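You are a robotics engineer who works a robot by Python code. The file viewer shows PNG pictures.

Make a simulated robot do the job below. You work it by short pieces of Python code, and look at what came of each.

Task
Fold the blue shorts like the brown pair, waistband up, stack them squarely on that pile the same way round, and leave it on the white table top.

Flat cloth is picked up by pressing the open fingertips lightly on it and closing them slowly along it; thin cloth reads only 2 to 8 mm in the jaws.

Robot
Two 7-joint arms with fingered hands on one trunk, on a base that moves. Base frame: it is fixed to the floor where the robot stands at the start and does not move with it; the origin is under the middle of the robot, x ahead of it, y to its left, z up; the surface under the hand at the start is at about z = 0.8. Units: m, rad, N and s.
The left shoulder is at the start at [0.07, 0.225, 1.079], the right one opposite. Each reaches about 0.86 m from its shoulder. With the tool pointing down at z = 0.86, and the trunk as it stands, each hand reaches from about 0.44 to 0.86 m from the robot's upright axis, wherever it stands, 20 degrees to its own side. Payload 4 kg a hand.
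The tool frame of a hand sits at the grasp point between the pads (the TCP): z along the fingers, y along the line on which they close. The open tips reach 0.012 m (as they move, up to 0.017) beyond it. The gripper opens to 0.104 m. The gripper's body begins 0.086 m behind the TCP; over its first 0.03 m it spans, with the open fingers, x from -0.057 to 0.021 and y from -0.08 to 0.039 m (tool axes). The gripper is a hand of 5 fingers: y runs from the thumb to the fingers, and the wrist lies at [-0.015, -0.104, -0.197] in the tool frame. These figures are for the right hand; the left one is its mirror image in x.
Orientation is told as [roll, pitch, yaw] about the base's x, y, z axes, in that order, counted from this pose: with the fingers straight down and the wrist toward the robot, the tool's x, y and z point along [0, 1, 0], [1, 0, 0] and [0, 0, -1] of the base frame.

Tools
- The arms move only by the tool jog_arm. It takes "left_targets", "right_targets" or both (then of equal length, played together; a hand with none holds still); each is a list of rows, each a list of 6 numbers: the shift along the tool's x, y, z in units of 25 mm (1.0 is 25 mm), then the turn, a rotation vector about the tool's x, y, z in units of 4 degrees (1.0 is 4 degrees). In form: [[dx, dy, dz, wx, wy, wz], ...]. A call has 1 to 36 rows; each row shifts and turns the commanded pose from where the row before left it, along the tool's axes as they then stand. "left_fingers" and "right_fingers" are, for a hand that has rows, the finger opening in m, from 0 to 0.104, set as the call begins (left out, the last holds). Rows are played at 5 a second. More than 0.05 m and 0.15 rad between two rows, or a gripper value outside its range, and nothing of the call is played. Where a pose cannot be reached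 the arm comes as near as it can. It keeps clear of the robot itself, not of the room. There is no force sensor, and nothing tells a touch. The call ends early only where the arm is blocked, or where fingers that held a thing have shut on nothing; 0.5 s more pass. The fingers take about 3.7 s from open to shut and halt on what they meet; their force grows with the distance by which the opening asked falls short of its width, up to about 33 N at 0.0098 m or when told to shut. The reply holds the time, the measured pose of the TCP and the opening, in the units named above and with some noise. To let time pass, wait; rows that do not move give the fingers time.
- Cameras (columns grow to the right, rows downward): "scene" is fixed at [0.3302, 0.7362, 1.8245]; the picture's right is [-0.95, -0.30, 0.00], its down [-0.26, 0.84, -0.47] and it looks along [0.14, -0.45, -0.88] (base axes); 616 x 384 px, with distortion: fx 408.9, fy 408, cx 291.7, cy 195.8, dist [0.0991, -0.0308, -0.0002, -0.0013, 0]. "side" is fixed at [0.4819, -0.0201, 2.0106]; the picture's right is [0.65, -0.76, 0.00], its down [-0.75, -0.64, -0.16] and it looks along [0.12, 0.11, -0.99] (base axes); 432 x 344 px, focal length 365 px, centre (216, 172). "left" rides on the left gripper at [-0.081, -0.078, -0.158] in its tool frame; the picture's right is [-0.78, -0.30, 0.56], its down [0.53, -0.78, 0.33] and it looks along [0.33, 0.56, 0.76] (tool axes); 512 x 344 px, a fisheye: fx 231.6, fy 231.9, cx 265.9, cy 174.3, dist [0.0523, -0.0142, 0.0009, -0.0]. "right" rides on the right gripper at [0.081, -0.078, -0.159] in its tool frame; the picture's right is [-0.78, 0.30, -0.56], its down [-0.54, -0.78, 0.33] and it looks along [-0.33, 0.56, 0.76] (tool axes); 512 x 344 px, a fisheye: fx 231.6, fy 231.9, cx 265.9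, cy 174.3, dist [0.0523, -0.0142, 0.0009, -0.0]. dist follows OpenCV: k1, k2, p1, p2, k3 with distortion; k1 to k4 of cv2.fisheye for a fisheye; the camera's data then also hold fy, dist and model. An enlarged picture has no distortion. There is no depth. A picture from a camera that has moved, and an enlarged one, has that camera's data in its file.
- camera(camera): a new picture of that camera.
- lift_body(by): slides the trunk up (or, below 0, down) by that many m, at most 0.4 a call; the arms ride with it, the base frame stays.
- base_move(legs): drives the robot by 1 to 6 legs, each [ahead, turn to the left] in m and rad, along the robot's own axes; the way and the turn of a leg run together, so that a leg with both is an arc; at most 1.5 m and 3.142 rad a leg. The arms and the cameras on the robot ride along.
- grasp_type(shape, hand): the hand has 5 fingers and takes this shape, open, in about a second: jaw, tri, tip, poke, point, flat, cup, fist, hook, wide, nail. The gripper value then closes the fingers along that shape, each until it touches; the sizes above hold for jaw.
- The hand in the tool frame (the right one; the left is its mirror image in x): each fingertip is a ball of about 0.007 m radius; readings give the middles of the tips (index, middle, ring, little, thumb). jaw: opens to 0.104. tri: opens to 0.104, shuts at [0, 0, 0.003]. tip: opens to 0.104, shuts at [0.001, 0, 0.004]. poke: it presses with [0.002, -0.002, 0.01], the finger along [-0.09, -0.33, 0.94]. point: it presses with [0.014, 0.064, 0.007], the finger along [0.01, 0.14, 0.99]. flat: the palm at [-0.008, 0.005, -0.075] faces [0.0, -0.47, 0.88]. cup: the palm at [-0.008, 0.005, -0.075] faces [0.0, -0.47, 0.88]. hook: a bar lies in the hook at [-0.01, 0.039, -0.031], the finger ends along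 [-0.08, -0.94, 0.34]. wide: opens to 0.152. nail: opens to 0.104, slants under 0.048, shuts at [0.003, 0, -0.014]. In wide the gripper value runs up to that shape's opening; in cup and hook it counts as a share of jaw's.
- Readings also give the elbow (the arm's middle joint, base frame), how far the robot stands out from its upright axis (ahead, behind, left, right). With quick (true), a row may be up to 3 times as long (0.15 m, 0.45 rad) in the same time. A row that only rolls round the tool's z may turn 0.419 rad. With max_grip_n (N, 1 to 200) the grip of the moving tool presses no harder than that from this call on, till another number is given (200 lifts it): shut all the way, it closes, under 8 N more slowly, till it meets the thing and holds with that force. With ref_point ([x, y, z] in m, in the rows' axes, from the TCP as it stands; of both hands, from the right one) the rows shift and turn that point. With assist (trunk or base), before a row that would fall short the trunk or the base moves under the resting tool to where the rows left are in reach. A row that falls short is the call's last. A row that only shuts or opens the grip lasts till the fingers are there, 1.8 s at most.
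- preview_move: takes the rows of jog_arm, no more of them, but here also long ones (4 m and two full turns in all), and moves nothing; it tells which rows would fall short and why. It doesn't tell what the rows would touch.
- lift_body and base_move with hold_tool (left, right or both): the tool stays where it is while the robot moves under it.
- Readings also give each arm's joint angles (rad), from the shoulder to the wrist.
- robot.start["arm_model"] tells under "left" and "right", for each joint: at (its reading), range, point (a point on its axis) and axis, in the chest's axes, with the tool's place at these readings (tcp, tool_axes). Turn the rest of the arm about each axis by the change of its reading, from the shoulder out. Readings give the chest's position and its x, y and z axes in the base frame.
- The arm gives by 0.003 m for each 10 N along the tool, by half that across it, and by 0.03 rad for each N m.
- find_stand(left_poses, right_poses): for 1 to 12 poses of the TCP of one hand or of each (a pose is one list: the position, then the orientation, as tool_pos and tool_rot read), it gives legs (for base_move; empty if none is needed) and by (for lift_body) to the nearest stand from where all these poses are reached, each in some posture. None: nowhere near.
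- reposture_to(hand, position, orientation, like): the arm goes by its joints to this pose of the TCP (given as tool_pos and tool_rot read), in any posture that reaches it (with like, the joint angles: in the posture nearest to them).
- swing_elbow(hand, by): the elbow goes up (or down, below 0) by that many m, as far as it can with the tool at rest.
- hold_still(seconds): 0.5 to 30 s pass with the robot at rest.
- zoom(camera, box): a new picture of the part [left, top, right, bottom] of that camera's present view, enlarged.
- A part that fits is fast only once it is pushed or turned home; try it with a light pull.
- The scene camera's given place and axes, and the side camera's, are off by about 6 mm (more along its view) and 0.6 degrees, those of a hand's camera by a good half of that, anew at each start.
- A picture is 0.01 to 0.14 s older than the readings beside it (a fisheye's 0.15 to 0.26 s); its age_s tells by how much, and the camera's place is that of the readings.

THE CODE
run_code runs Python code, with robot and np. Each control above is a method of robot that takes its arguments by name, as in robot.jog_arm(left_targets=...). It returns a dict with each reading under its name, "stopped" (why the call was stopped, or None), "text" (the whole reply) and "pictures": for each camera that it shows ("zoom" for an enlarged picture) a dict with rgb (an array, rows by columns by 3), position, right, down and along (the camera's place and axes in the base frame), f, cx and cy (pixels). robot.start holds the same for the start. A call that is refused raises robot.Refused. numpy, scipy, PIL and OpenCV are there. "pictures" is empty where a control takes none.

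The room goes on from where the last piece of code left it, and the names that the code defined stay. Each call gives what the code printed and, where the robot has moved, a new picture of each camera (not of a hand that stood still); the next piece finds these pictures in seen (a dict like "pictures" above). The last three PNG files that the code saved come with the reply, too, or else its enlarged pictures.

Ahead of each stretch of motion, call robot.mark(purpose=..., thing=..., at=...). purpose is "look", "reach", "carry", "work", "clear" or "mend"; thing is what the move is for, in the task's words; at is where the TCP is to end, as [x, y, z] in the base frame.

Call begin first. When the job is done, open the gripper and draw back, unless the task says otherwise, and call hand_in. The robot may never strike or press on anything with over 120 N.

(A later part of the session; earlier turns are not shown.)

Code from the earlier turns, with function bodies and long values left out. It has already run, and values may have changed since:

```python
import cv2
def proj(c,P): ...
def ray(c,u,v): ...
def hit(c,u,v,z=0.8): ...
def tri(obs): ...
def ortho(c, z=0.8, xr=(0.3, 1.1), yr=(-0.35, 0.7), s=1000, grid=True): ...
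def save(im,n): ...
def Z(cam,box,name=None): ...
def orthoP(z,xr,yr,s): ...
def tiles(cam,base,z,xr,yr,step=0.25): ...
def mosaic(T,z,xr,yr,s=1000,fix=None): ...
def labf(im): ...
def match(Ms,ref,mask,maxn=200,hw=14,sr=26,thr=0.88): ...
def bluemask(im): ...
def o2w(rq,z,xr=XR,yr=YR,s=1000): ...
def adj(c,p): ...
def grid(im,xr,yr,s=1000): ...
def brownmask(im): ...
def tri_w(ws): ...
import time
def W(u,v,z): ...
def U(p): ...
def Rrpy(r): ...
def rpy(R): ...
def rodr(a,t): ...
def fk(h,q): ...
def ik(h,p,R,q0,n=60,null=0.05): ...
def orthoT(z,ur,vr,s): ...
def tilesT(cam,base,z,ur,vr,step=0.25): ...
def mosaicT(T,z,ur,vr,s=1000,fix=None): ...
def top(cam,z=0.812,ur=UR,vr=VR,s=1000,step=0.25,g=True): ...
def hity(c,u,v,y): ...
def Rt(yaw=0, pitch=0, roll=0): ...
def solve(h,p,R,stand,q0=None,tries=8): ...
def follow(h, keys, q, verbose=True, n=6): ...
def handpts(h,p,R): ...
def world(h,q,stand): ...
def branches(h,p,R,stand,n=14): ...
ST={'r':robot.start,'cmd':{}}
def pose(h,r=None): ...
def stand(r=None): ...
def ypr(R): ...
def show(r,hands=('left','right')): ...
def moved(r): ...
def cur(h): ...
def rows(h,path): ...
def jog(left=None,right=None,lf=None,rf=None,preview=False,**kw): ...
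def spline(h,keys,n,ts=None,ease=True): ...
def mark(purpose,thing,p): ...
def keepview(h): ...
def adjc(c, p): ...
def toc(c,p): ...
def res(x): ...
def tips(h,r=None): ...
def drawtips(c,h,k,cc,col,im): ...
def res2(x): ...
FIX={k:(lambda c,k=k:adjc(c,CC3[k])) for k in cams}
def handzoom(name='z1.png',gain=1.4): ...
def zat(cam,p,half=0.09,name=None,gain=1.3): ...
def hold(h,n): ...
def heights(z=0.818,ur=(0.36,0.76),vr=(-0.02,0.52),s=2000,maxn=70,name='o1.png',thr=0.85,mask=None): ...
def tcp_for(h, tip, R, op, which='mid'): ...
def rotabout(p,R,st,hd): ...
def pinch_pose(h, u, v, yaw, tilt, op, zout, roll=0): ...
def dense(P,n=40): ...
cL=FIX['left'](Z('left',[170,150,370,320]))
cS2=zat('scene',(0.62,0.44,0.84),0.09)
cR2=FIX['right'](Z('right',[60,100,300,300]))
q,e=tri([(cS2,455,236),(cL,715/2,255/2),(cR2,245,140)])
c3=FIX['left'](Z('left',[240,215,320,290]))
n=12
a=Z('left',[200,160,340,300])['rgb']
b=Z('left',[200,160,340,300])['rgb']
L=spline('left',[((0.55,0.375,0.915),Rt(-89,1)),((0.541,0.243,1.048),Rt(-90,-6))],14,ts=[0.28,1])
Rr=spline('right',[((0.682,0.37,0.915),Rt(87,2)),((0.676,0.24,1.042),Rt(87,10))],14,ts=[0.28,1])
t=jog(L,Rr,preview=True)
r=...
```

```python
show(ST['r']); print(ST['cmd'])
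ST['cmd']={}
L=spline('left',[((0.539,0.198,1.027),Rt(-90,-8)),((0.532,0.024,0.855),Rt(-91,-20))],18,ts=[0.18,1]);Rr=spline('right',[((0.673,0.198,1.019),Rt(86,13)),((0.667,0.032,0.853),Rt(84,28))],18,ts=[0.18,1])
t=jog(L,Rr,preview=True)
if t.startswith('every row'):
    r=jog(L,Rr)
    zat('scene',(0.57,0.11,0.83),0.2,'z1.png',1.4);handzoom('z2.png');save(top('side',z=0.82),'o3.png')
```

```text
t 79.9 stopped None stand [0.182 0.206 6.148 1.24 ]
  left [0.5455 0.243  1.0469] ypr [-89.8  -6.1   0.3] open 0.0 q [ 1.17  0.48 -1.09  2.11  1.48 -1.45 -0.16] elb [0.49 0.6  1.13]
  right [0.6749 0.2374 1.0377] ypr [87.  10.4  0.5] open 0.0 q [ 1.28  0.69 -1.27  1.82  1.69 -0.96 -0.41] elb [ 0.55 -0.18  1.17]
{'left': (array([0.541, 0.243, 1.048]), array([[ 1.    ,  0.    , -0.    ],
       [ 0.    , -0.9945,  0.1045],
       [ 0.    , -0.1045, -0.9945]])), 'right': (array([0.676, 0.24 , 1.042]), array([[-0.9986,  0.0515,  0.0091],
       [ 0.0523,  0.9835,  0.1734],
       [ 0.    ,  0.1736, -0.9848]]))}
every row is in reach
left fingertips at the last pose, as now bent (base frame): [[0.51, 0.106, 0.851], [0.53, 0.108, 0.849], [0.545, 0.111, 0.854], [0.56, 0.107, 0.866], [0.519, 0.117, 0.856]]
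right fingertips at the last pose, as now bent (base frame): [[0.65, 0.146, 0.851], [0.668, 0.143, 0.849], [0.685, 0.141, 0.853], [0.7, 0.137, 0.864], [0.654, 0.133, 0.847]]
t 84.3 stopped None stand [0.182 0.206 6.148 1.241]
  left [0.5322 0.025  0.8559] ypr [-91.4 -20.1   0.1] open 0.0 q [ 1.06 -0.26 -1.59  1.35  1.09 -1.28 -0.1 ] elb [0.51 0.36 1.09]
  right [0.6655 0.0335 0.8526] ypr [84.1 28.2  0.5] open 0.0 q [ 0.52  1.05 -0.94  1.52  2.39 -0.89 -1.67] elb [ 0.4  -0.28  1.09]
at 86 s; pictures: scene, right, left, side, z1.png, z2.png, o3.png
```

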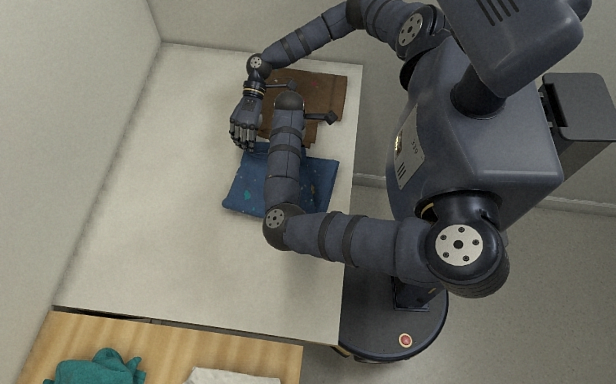

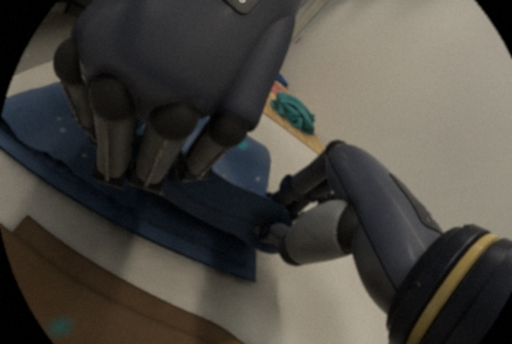

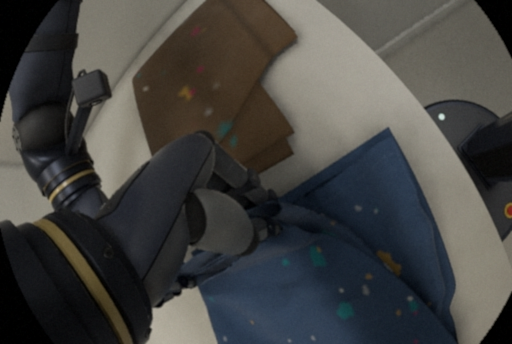

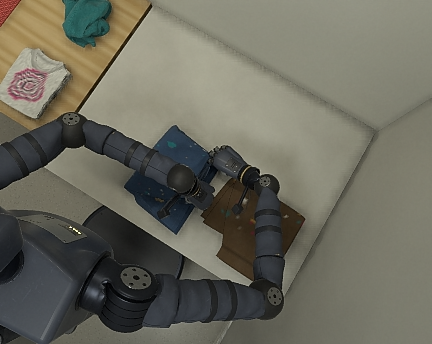

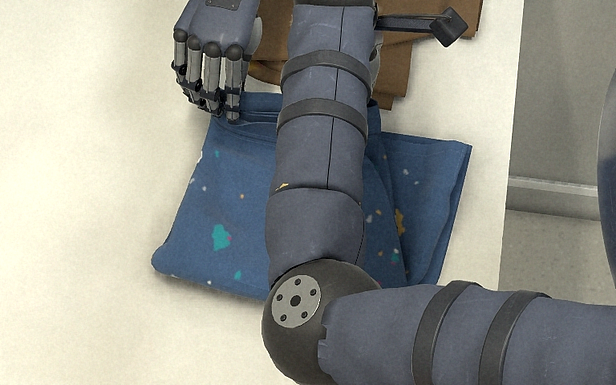

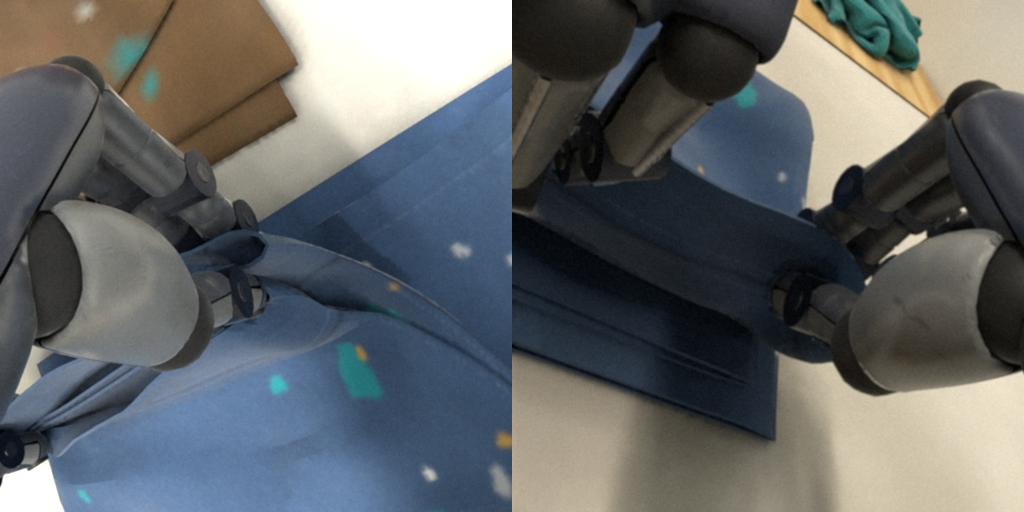

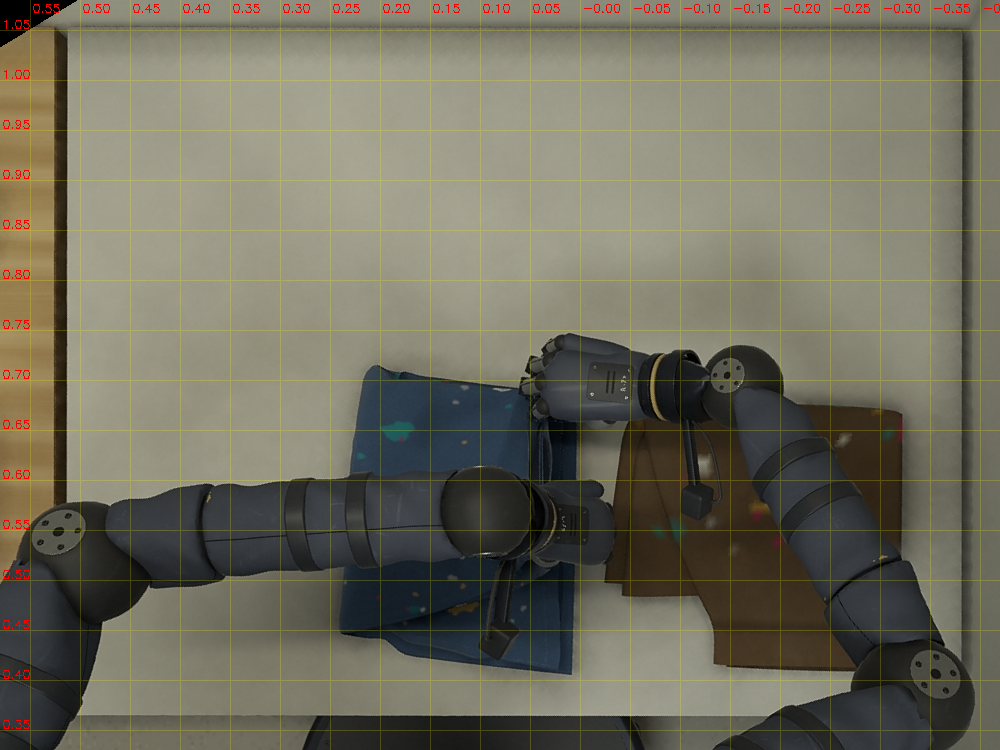

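```python
L=spline('left',[((0.53,-0.008,0.835),Rt(-91,-26))],5);Rr=spline('right',[((0.667,0.008,0.835),Rt(84,33))],5)
t=jog(L,Rr,preview=True)
if t.startswith('every row'):
    r=jog(L,Rr)
    zat('scene',(0.57,0.11,0.83),0.2,'z1.png',1.4);handzoom('z2.png',1.7);save(top('side',z=0.82,ur=(0.36,0.76),vr=(-0.12,0.28),s=2000,step=0.135),'o3.png')
```

```text
left hand would fall short: row 3, 4, 5 (row 3: the arm would meet the robot's body; short by 0.009 m and 0.017 rad; no clear posture reaches the last pose from here; it does with the tool turned by [-0.157, -0.192, -0.087] rad about the base axes; with assist the robot looks for a place from which the rows are in reach)
left fingertips at the last pose, as now bent (base frame): [[0.513, 0.074, 0.831], [0.533, 0.076, 0.829], [0.548, 0.079, 0.834], [0.563, 0.074, 0.846], [0.522, 0.085, 0.837]]
right fingertips at the last pose, as now bent (base frame): [[0.653, 0.123, 0.834], [0.672, 0.119, 0.831], [0.689, 0.117, 0.835], [0.704, 0.112, 0.846], [0.658, 0.11, 0.829]]
at 86 s; pictures: scene, side
```

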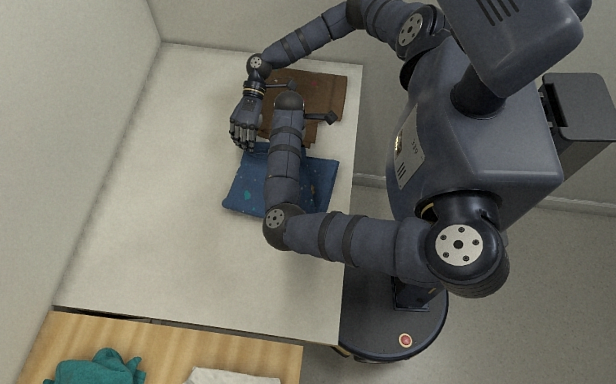

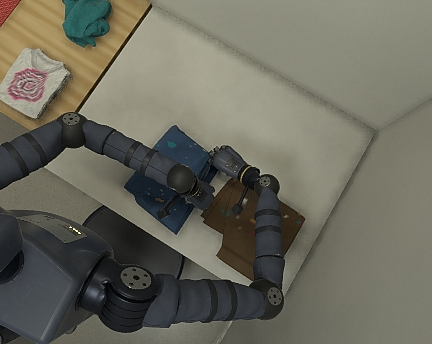

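```python
L=spline('left',[((0.53,-0.008,0.835),Rt(-91,-10))],5);Rr=spline('right',[((0.667,0.008,0.835),Rt(84,33))],5)
t=jog(L,Rr,preview=True)
if t.startswith('every row'):
    r=jog(L,Rr)
    zat('scene',(0.57,0.11,0.83),0.2,'z1.png',1.4);handzoom('z2.png',1.7);save(top('side',z=0.82,ur=(0.36,0.76),vr=(-0.12,0.28),s=2000,step=0.135),'o3.png')
```

```text
every row is in reach
left fingertips at the last pose, as now bent (base frame): [[0.513, 0.073, 0.832], [0.533, 0.074, 0.829], [0.548, 0.079, 0.835], [0.562, 0.077, 0.847], [0.522, 0.085, 0.835]]
right fingertips at the last pose, as now bent (base frame): [[0.653, 0.123, 0.834], [0.672, 0.119, 0.831], [0.689, 0.117, 0.835], [0.704, 0.112, 0.846], [0.658, 0.11, 0.829]]
t 87.0 stopped None stand [0.182 0.206 6.148 1.241]
  left [ 0.5317 -0.006   0.8365] ypr [-91.  -10.3   0.2] open 0.0 q [ 0.97 -0.24 -1.57  1.32  1.04 -1.1  -0.15] elb [0.49 0.37 1.06]
  right [0.665  0.0089 0.8346] ypr [84.2 32.9  0.3] open 0.0 q [ 0.45  1.02 -0.9   1.38  2.52 -1.01 -1.86] elb [ 0.4  -0.27  1.08]
at 88 s; pictures: scene, right, left, side, z1.png, z2.png, o3.png
```

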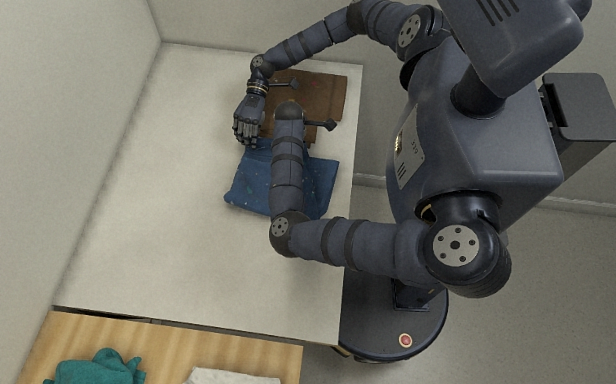

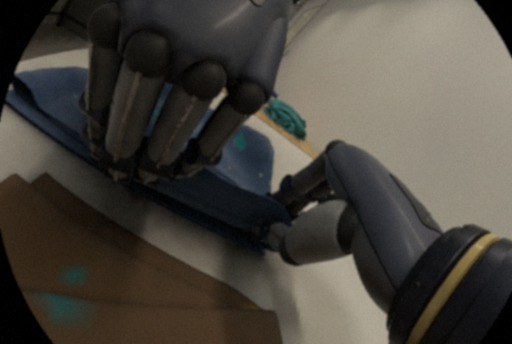

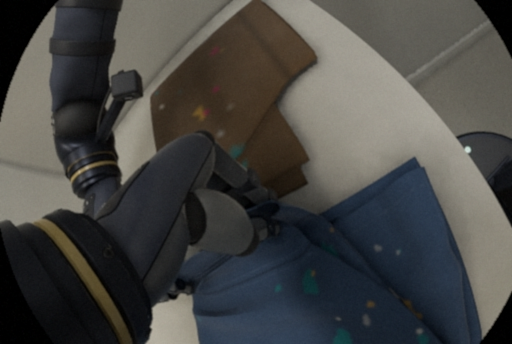

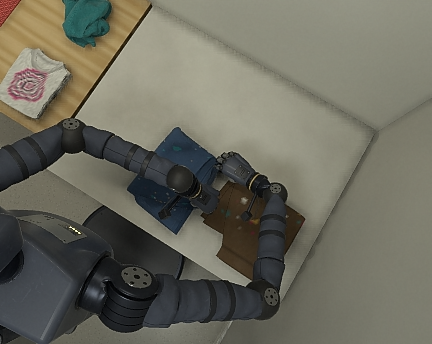

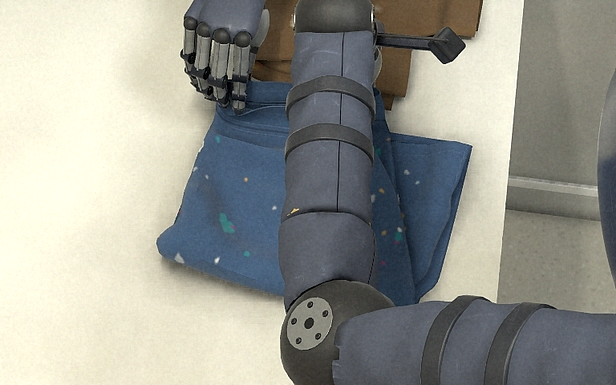

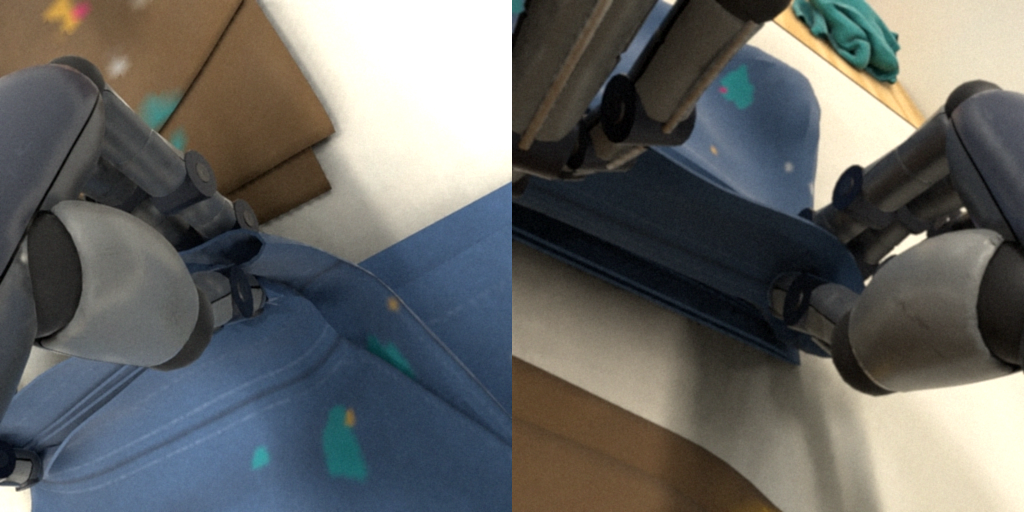

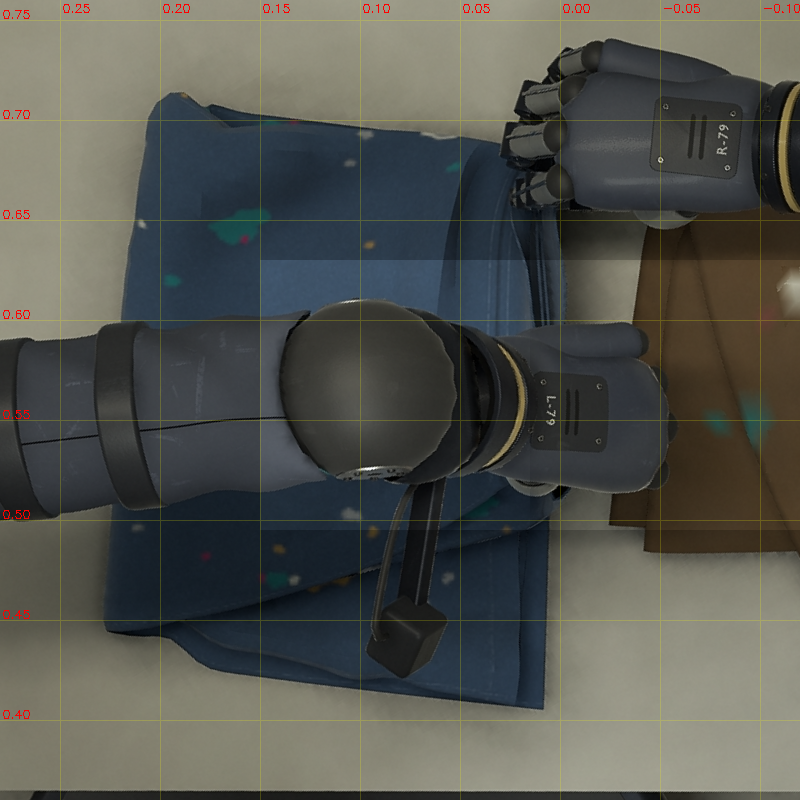

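```python
mark('clear','blue shorts waistband',(0.667,-0.045,0.86))
L=spline('left',[((0.53,-0.015,0.839),Rt(-90,-2)),((0.53,-0.045,0.841),Rt(-88,6)),((0.53,-0.05,0.865),Rt(-88,8))],13,ts=[0.45,0.8,1],ease=False)
Rr=spline('right',[((0.667,-0.002,0.84),Rt(84,18)),((0.667,-0.04,0.843),Rt(84,3)),((0.667,-0.045,0.867),Rt(84,0))],13,ts=[0.45,0.8,1],ease=False)
t=jog(L,Rr,preview=True)
if t.startswith('every row'):
    r=jog(L,Rr,lf=0.04,rf=0.04);time.sleep(0.8)
    zat('scene',(0.57,0.11,0.83),0.2,'z1.png',1.4);handzoom('z2.png',1.7);save(top('side',z=0.82,ur=(0.36,0.76),vr=(-0.12,0.28),s=2000,step=0.135),'o3.png')
```

```text
every row is in reach
left fingertips at the last pose, as now bent (base frame): [[0.52, 0.03, 0.862], [0.54, 0.033, 0.861], [0.554, 0.038, 0.865], [0.568, 0.042, 0.878], [0.529, 0.043, 0.862]]
right fingertips at the last pose, as now bent (base frame): [[0.662, 0.069, 0.862], [0.68, 0.064, 0.862], [0.697, 0.065, 0.867], [0.712, 0.066, 0.879], [0.666, 0.055, 0.865]]
t 92.0 stopped None stand [0.182 0.206 6.148 1.241]
  left [ 0.5254 -0.0501  0.8658] ypr [-88.3   8.2  -0.3] open 0.0396 q [ 0.87 -0.18 -1.5   1.42  0.96 -0.86 -0.14] elb [0.48 0.39 1.04]
  right [ 0.6702 -0.0431  0.8662] ypr [83.7  0.1 -0.1] open 0.0404 q [ 0.82  1.19 -1.16  1.68  1.88 -0.95 -1.15] elb [ 0.41 -0.3   1.15]
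at 92 s; pictures: scene, right, left, side, z1.png, z2.png, o3.png
```

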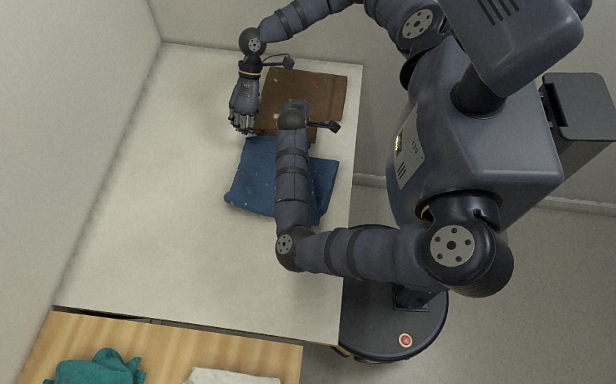

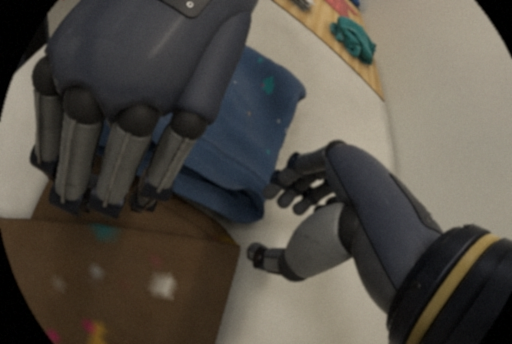

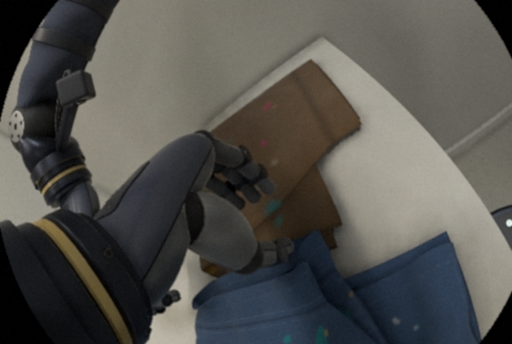

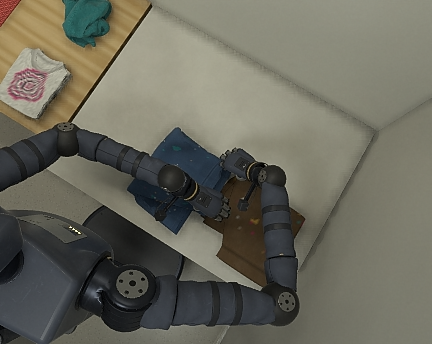

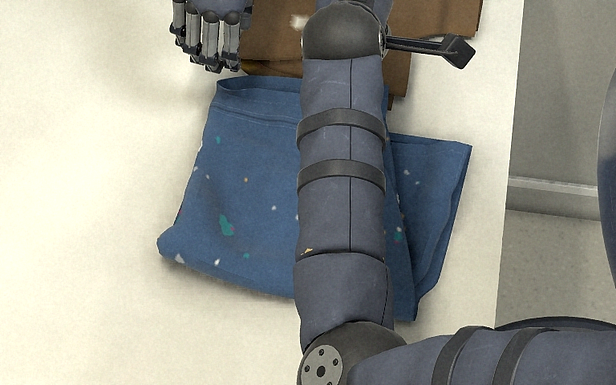

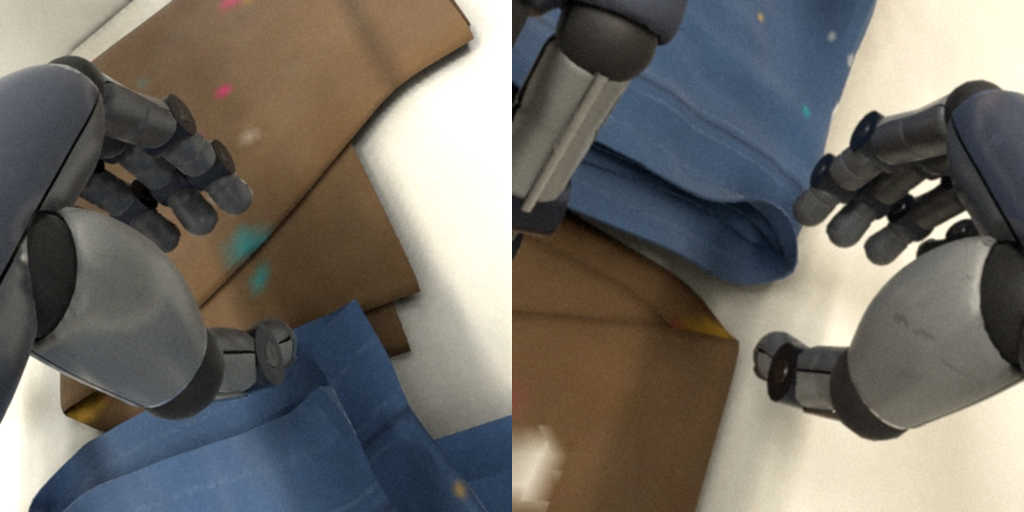

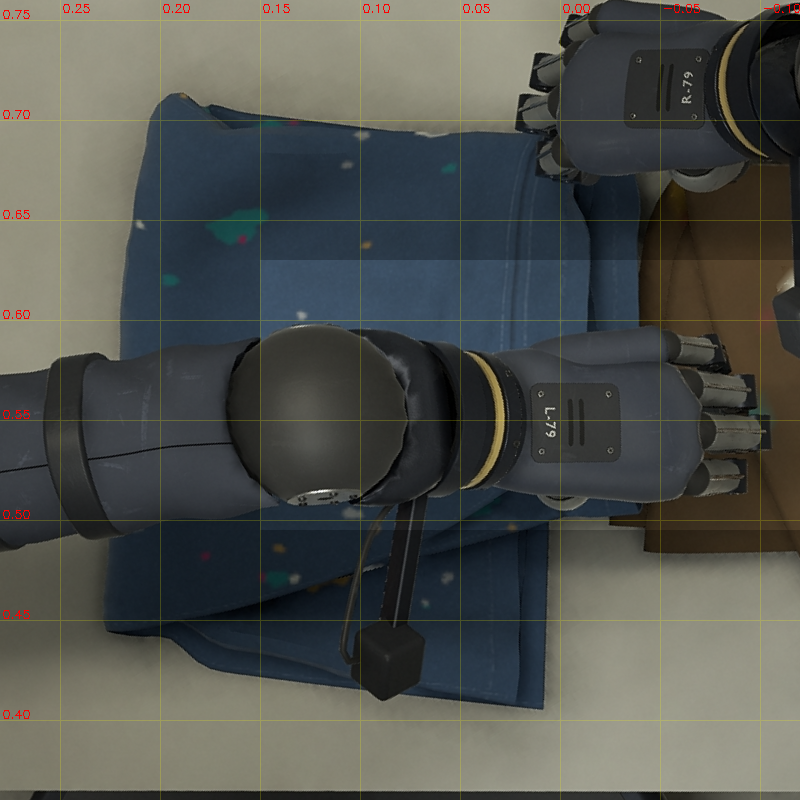

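```python
ST['cmd']={}
mark('reach','folded blue shorts',(0.667,0.195,0.82))
L=spline('left',[((0.51,0.02,0.895),Rt(-90,10)),((0.487,0.205,0.875),Rt(-95,14))],12,ts=[0.35,1]);Rr=spline('right',[((0.67,0.02,0.895),Rt(84,-3)),((0.667,0.195,0.88),Rt(85,-11))],12,ts=[0.35,1])
t=jog(L,Rr,preview=True)
if t.startswith('every row'):
    r=jog(L,Rr,lf=0.056,rf=0.056)
    handzoom('z1.png',1.5)
    ur,vr=(0.36,0.76),(-0.12,0.28)
    save(top('side',z=0.82,ur=ur,vr=vr,s=2000,step=0.135),'o2.png');save(top('scene',z=0.82,ur=ur,vr=vr,s=2000,step=0.135),'o3.png')
```

```text
every row is in reach
left fingertips at the last pose, as now bent (base frame): [[0.444, 0.252, 0.878], [0.461, 0.254, 0.879], [0.476, 0.256, 0.882], [0.492, 0.257, 0.894], [0.446, 0.306, 0.866]]
right fingertips at the last pose, as now bent (base frame): [[0.62, 0.323, 0.871], [0.637, 0.325, 0.871], [0.653, 0.326, 0.876], [0.668, 0.331, 0.887], [0.63, 0.269, 0.883]]
t 94.9 stopped None stand [0.182 0.206 6.148 1.24 ]
  left [0.4865 0.2051 0.8755] ypr [-94.6  13.9  -0.2] open 0.0546 q [ 0.9   0.66 -1.52  2.07  1.36 -0.7  -0.55] elb [0.42 0.65 1.07]
  right [0.6673 0.1948 0.8806] ypr [ 85.2 -11.   -0.2] open 0.0536 q [ 1.06  0.6  -1.34  1.71  1.29 -1.13 -0.34] elb [ 0.54 -0.15  1.1 ]
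at 95 s; pictures: scene, right, left, side, z1.png, o2.png, o3.png
```

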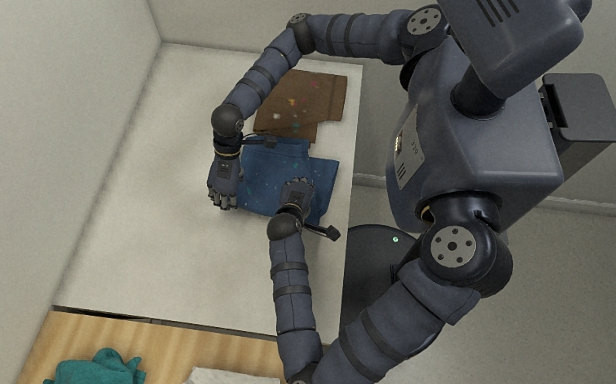

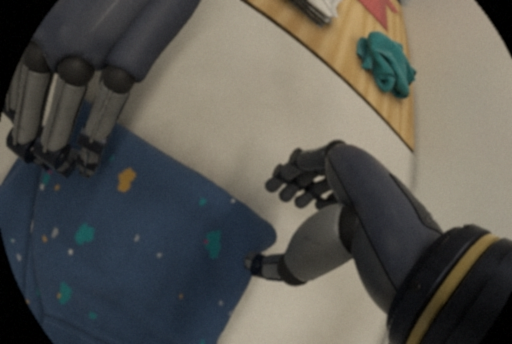

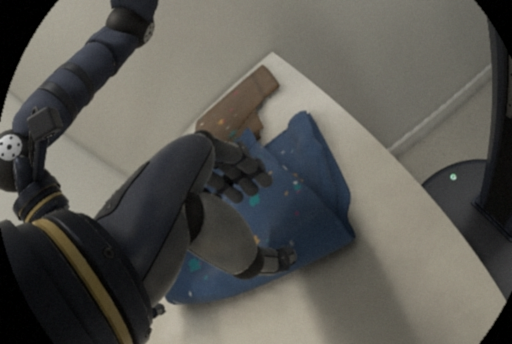

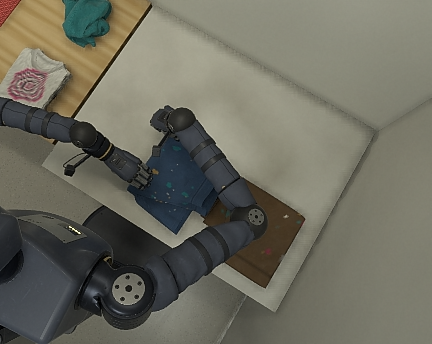

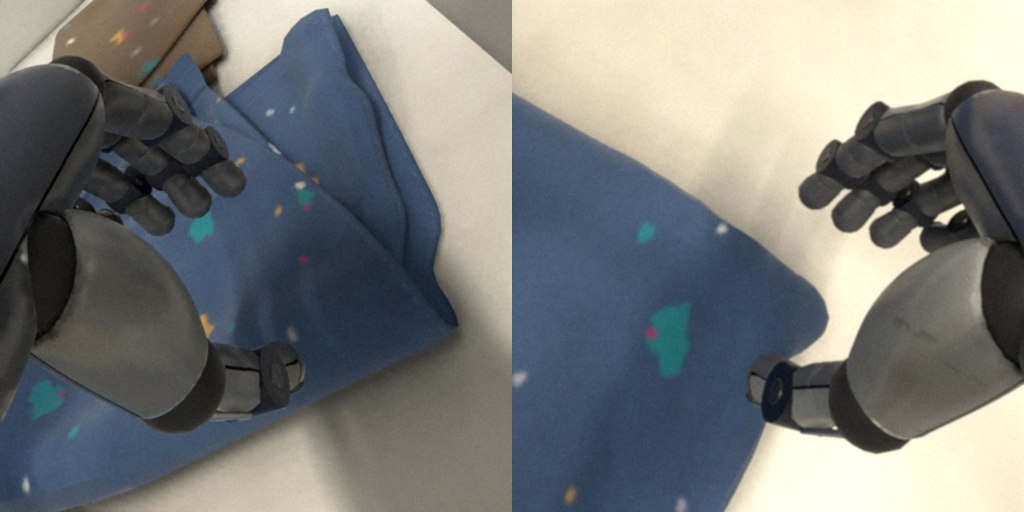

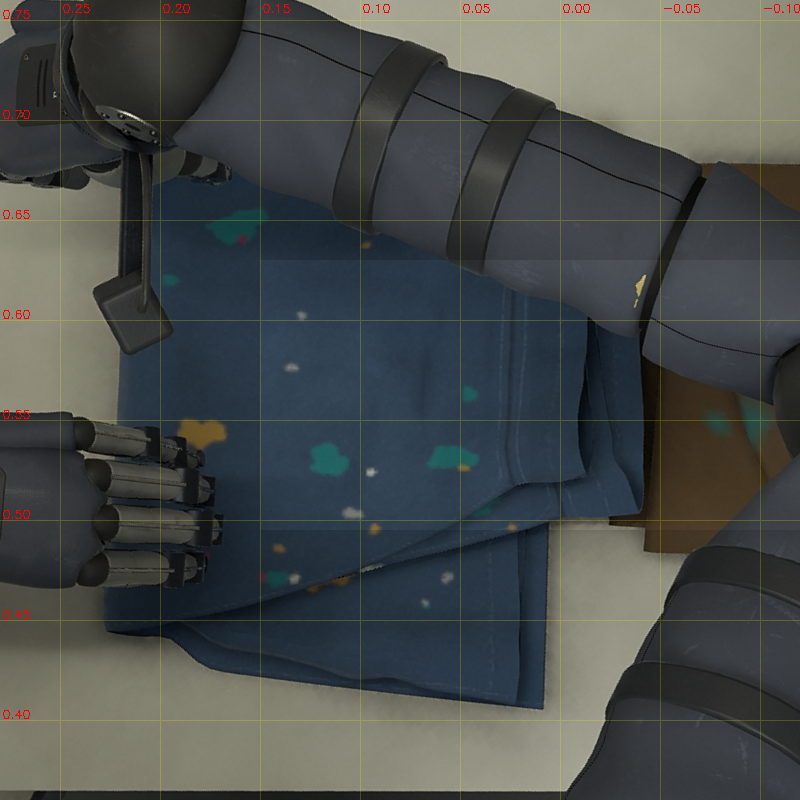

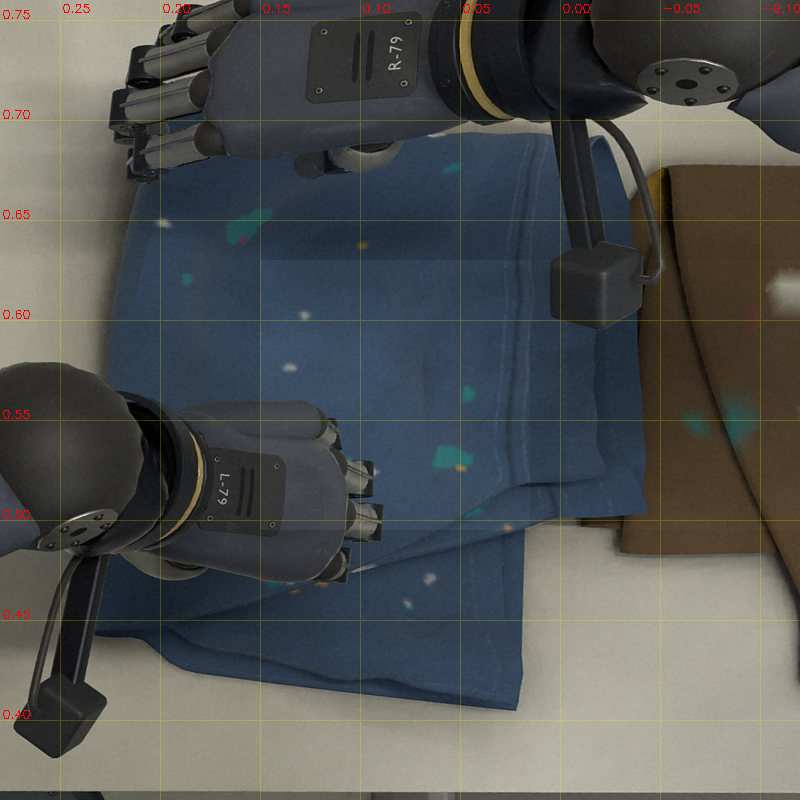

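```python
op=0.055;ST['cmd']={}
gL=pinch_pose('left',0.486,0.205,-95,15,op,0.807);gR=pinch_pose('right',0.665,0.189,85,13,op,0.807)
L=spline('left',[(gL[0]+[0,0,0.03],gL[1]),gL],7);Rr=spline('right',[(gR[0]+[0,0,0.035],gR[1]),gR],7)
r=jog(L,Rr)
print([U(p).round(4) for p in tips('left')],[U(p).round(4) for p in tips('right')])
handzoom('z1.png',1.6);zat('scene',(0.58,0.21,0.82),0.12,'z2.png',1.5)
```

```text
t 96.7 stopped None stand [0.182 0.206 6.148 1.241]
  left [0.4867 0.2053 0.8216] ypr [-95.3  15.2   0.2] open 0.0541 q [ 0.81  0.64 -1.55  1.94  1.42 -0.61 -0.76] elb [0.4  0.64 1.05]
  right [0.6642 0.1901 0.8194] ypr [ 84.6 -12.7  -0.1] open 0.0534 q [ 0.99  0.56 -1.4   1.62  1.23 -1.04 -0.38] elb [ 0.53 -0.14  1.08]
[array([0.4772, 0.1714, 0.8272]), array([0.4955, 0.1692, 0.8273]), array([0.5103, 0.1692, 0.8307]), array([0.5264, 0.169 , 0.8429]), array([0.4898, 0.2377, 0.8099])] [array([0.6619, 0.2239, 0.8078]), array([0.6779, 0.2223, 0.8081]), array([0.6955, 0.2209, 0.811 ]), array([0.7104, 0.2251, 0.8229]), array([0.6605, 0.1544, 0.8236])]
at 97 s; pictures: scene, right, left, side, z1.png, z2.png
```

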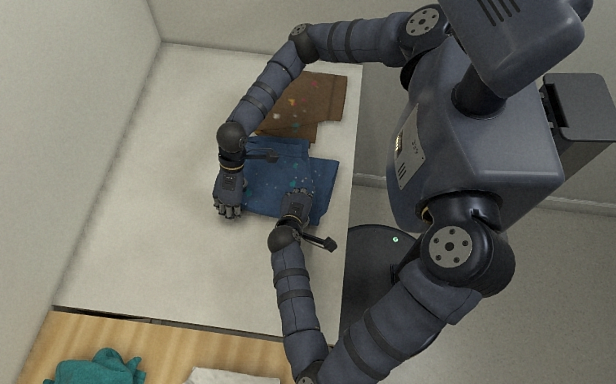

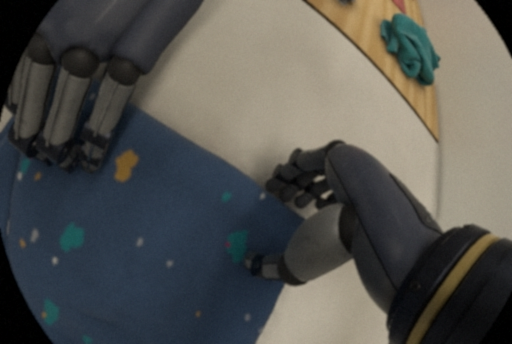

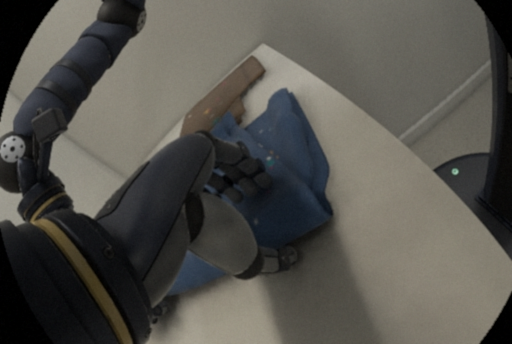

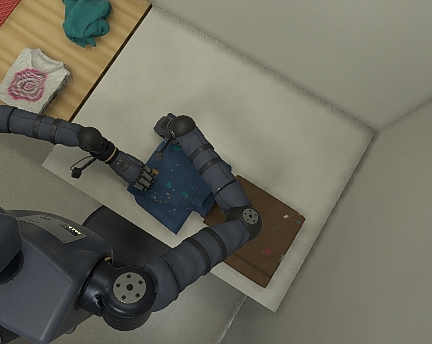

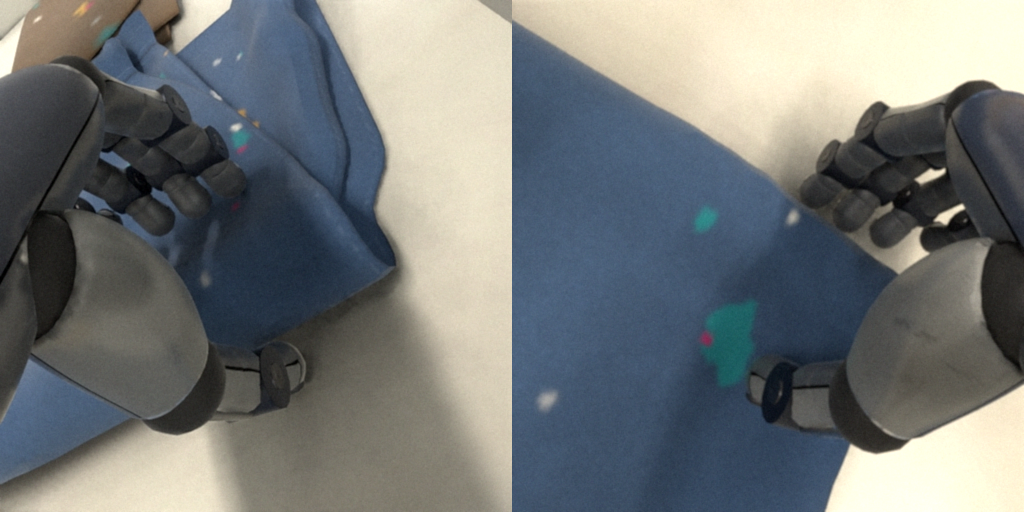

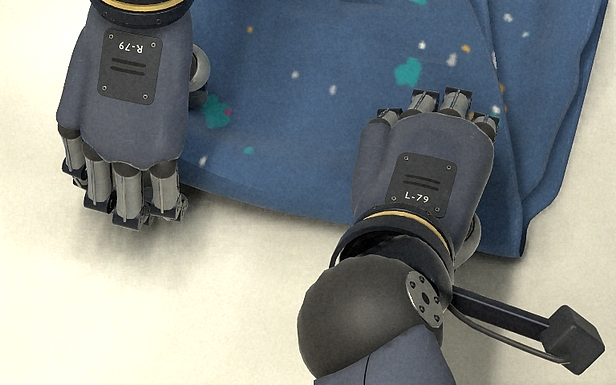

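```python
n=12;L=[];Rr=[]
for i in range(1,n+1):
    o=max(op-0.0056*i,0.003);f=1-o/op;zo=0.807+0.003*max(0,(f-0.65)/0.35)
    L.append(pinch_pose('left',0.486,0.205-0.003*f,-95,15+6*f,o,zo));Rr.append(pinch_pose('right',0.665,0.189-0.003*f,85,13+3*f,o,zo))
r=jog(L,Rr,lf=0.0,rf=0.0)
print([U(p).round(4) for p in tips('left')],[U(p).round(4) for p in tips('right')])
handzoom('z1.png',1.7)
ST['cmd']={}
mark('carry','folded blue shorts',(0.645,-0.28,0.845))
L=spline('left',[((0.486,0.196,0.84),Rt(-95,15)),((0.484,0.165,0.885),Rt(-95,8))],7);Rr=spline('right',[((0.665,0.18,0.84),Rt(85,-11)),((0.663,0.149,0.885),Rt(85,-6))],7)
r=jog(L,Rr)
handzoom('z2.png',1.7);zat('scene',(0.57,0.16,0.84),0.16,'z3.png',1.5)
```

```text
t 99.5 stopped None stand [0.182 0.206 6.148 1.24 ]
  left [0.486  0.2021 0.8201] ypr [-95.4  21.1   0.3] open 0.0004 q [ 0.74  0.66 -1.5   1.9   1.61 -0.56 -0.99] elb [0.39 0.64 1.04]
  right [0.6633 0.1875 0.8179] ypr [ 84.6 -15.9   0. ] open 0.0 q [ 1.    0.54 -1.42  1.6   1.21 -1.09 -0.35] elb [ 0.54 -0.13  1.09]
[array([0.4793, 0.1968, 0.8169]), array([0.4963, 0.1934, 0.8174]), array([0.5136, 0.1972, 0.8203]), array([0.5286, 0.2004, 0.832 ]), array([0.4877, 0.2142, 0.8122])] [array([0.6579, 0.191 , 0.8123]), array([0.6737, 0.1871, 0.8121]), array([0.6905, 0.1859, 0.8184]), array([0.7064, 0.1888, 0.8295]), array([0.6611, 0.1722, 0.8197])]
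t 101.5 stopped None stand [0.182 0.206 6.148 1.241]
  left [0.4849 0.1654 0.8805] ypr [-94.9   7.8  -0.1] open 0.0 q [ 0.96  0.49 -1.54  2.05  1.18 -0.83 -0.29] elb [0.46 0.6  1.07]
  right [0.6627 0.1485 0.8818] ypr [85.4 -6.2  0.3] open 0.0 q [ 1.02  0.76 -1.31  1.79  1.4  -1.03 -0.47] elb [ 0.51 -0.2   1.11]
at 102 s; pictures: scene, right, left, side, z1.png, z2.png, z3.png
```

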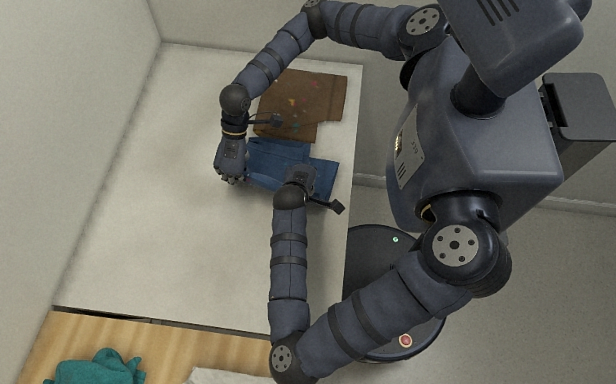

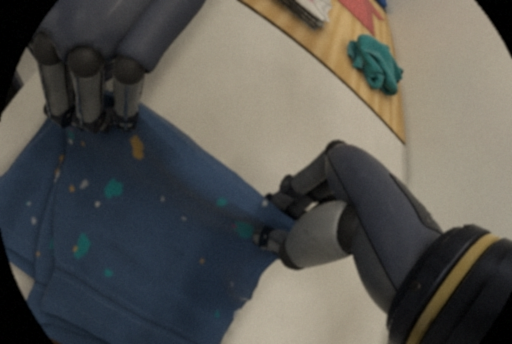

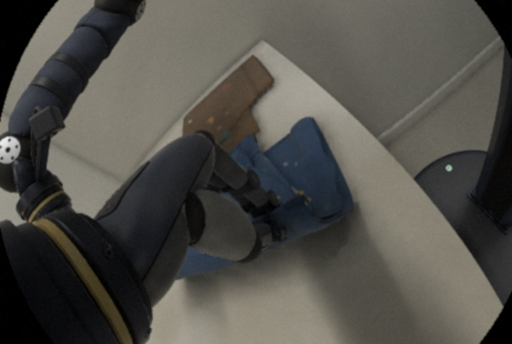

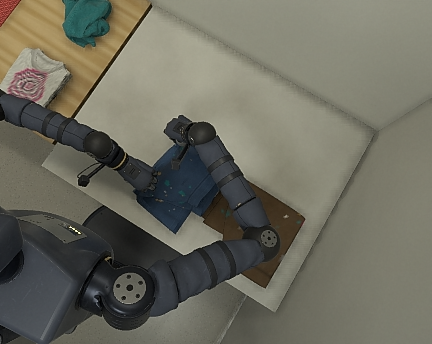

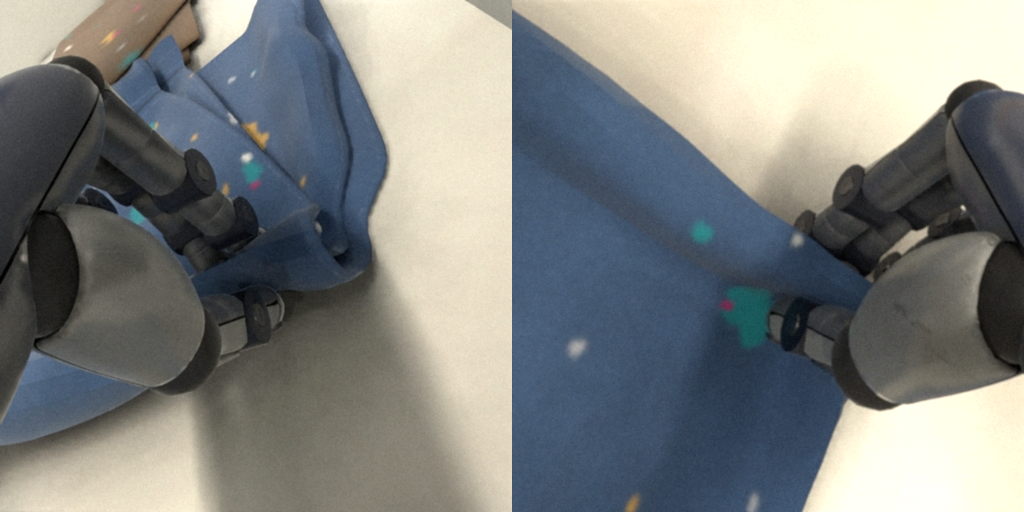

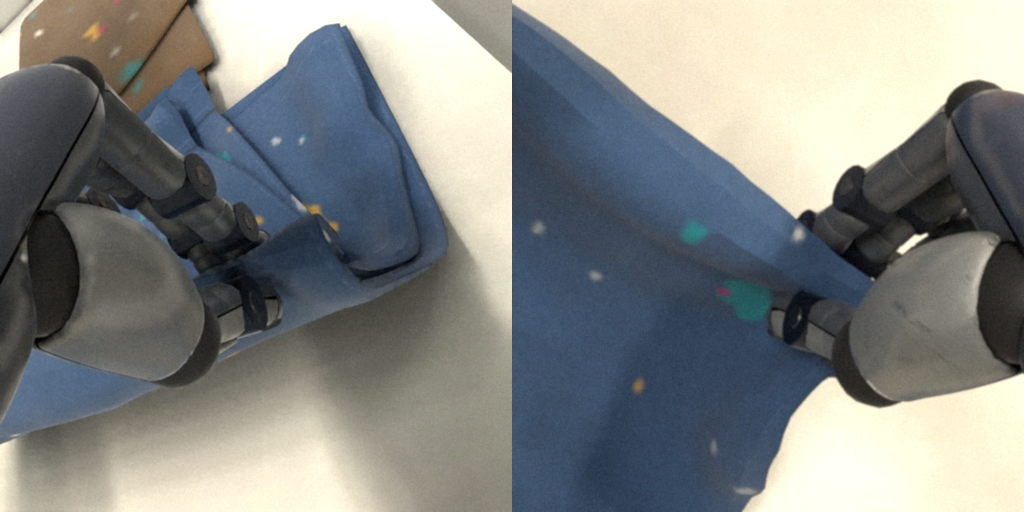

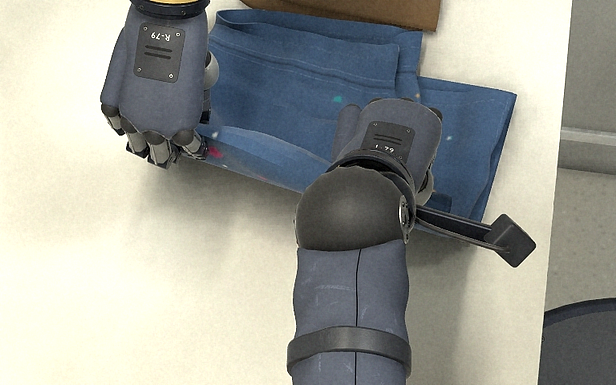

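```python
a=Z('left',[255,170,345,230])['rgb'];b=Z('right',[235,195,325,300])['rgb'];save(np.clip(np.hstack([a,b])*1.9,0,255).astype(np.uint8),'z1.png')
zat('side',(0.47,0.14,0.85),0.09,'z2.png',1.9)
st=stand();qL0=np.array(ST['r']['left_joint angles']);qR0=np.array(ST['r']['right_joint angles'])
for hd in(-45,-55):
    print(hd)
    for h,q,y,pl,ve in[('right',qR0,85,(0.69,0.06,1.09),-0.28),('left',qL0,-95,(0.512,0.09,1.09),-0.10)]:
        p,R=pose(h);q,_=follow(h,[(p,R,st),(pl,Rt(y-5),st)],q)
        k=rotabout(pl,Rt(y-5),st,hd);print('   turned',k[0].round(3),world(h,q,k[2])[2][3].round(2));s2=k[2]
        follow(h,[k,((0.43,ve,1.06),Rt(y-87),s2),((0.645,ve,0.845),Rt(y-87,-15 if h=='right' else 15),s2)],q)
```

```text
-45
   right [0.69 0.06 1.09] err 0.0000 marg 0.65 [ 1.22  1.01 -0.97  1.86  1.78 -1.34 -0.49] elbow [ 0.49 -0.26  1.19]
   turned [ 0.387 -0.281  1.09 ] [ 0.01 -0.32  1.19]
   right [ 0.43 -0.28  1.06] err 0.0000 marg 0.53 [ 1.23  0.96 -1.1   1.98  1.33 -1.19  0.22] elbow [ 0.03 -0.32  1.18]
   right [ 0.645 -0.28   0.845] err 0.0000 marg 0.39 [ 1.13 -0.02 -1.06  0.59  1.   -1.09 -0.25] elbow [ 0.3  -0.2   1.11]
   left [0.512 0.09  1.09 ] err 0.0000 marg 0.52 [ 1.48  0.12 -1.34  1.9   1.61 -1.17 -0.09] elbow [0.55 0.49 1.21]
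   turned [ 0.299 -0.123  1.09 ] [0.64 0.1  1.21]
   left [ 0.43 -0.1   1.06] err 0.0000 marg 0.51 [ 1.36  0.3  -1.26  1.68  1.95 -1.5  -1.01] elbow [0.67 0.15 1.18]
   left [ 0.645 -0.1    0.845] err 0.0000 marg 0.12 [ 1.11  0.07 -0.84  0.28  1.5  -1.88 -2.23] elbow [0.61 0.11 1.11]
-55
   right [0.69 0.06 1.09] err 0.0000 marg 0.65 [ 1.22  1.01 -0.97  1.86  1.78 -1.34 -0.49] elbow [ 0.49 -0.26  1.19]
   turned [ 0.299 -0.309  1.09 ] [-0.08 -0.28  1.19]
   right [ 0.43 -0.28  1.06] err 0.0000 marg 0.69 [ 1.3   0.69 -1.17  1.82  1.33 -1.2   0.15] elbow [ 0.02 -0.3   1.18]
   right [ 0.645 -0.28   0.845] err 0.0339 marg 0.03 [ 1.23 -0.37 -1.05  0.08  1.08 -0.96 -0.52] elbow [ 0.31 -0.14  1.15]
   left [0.512 0.09  1.09 ] err 0.0000 marg 0.52 [ 1.48  0.12 -1.34  1.9   1.61 -1.17 -0.09] elbow [0.55 0.49 1.21]
   turned [ 0.24  -0.139  1.09 ] [0.61 0.02 1.21]
   left [ 0.43 -0.1   1.06] err 0.0000 marg 0.54 [ 1.32  0.54 -1.2   1.85  1.94 -1.46 -0.92] elbow [0.7  0.13 1.17]
   left [ 0.645 -0.1    0.845] err 0.0000 marg 0.22 [ 0.94  0.48 -0.95  0.81  1.8  -1.79 -1.99] elbow [0.66 0.15 1.07]
at 102 s; pictures: z1.png, z2.png
```

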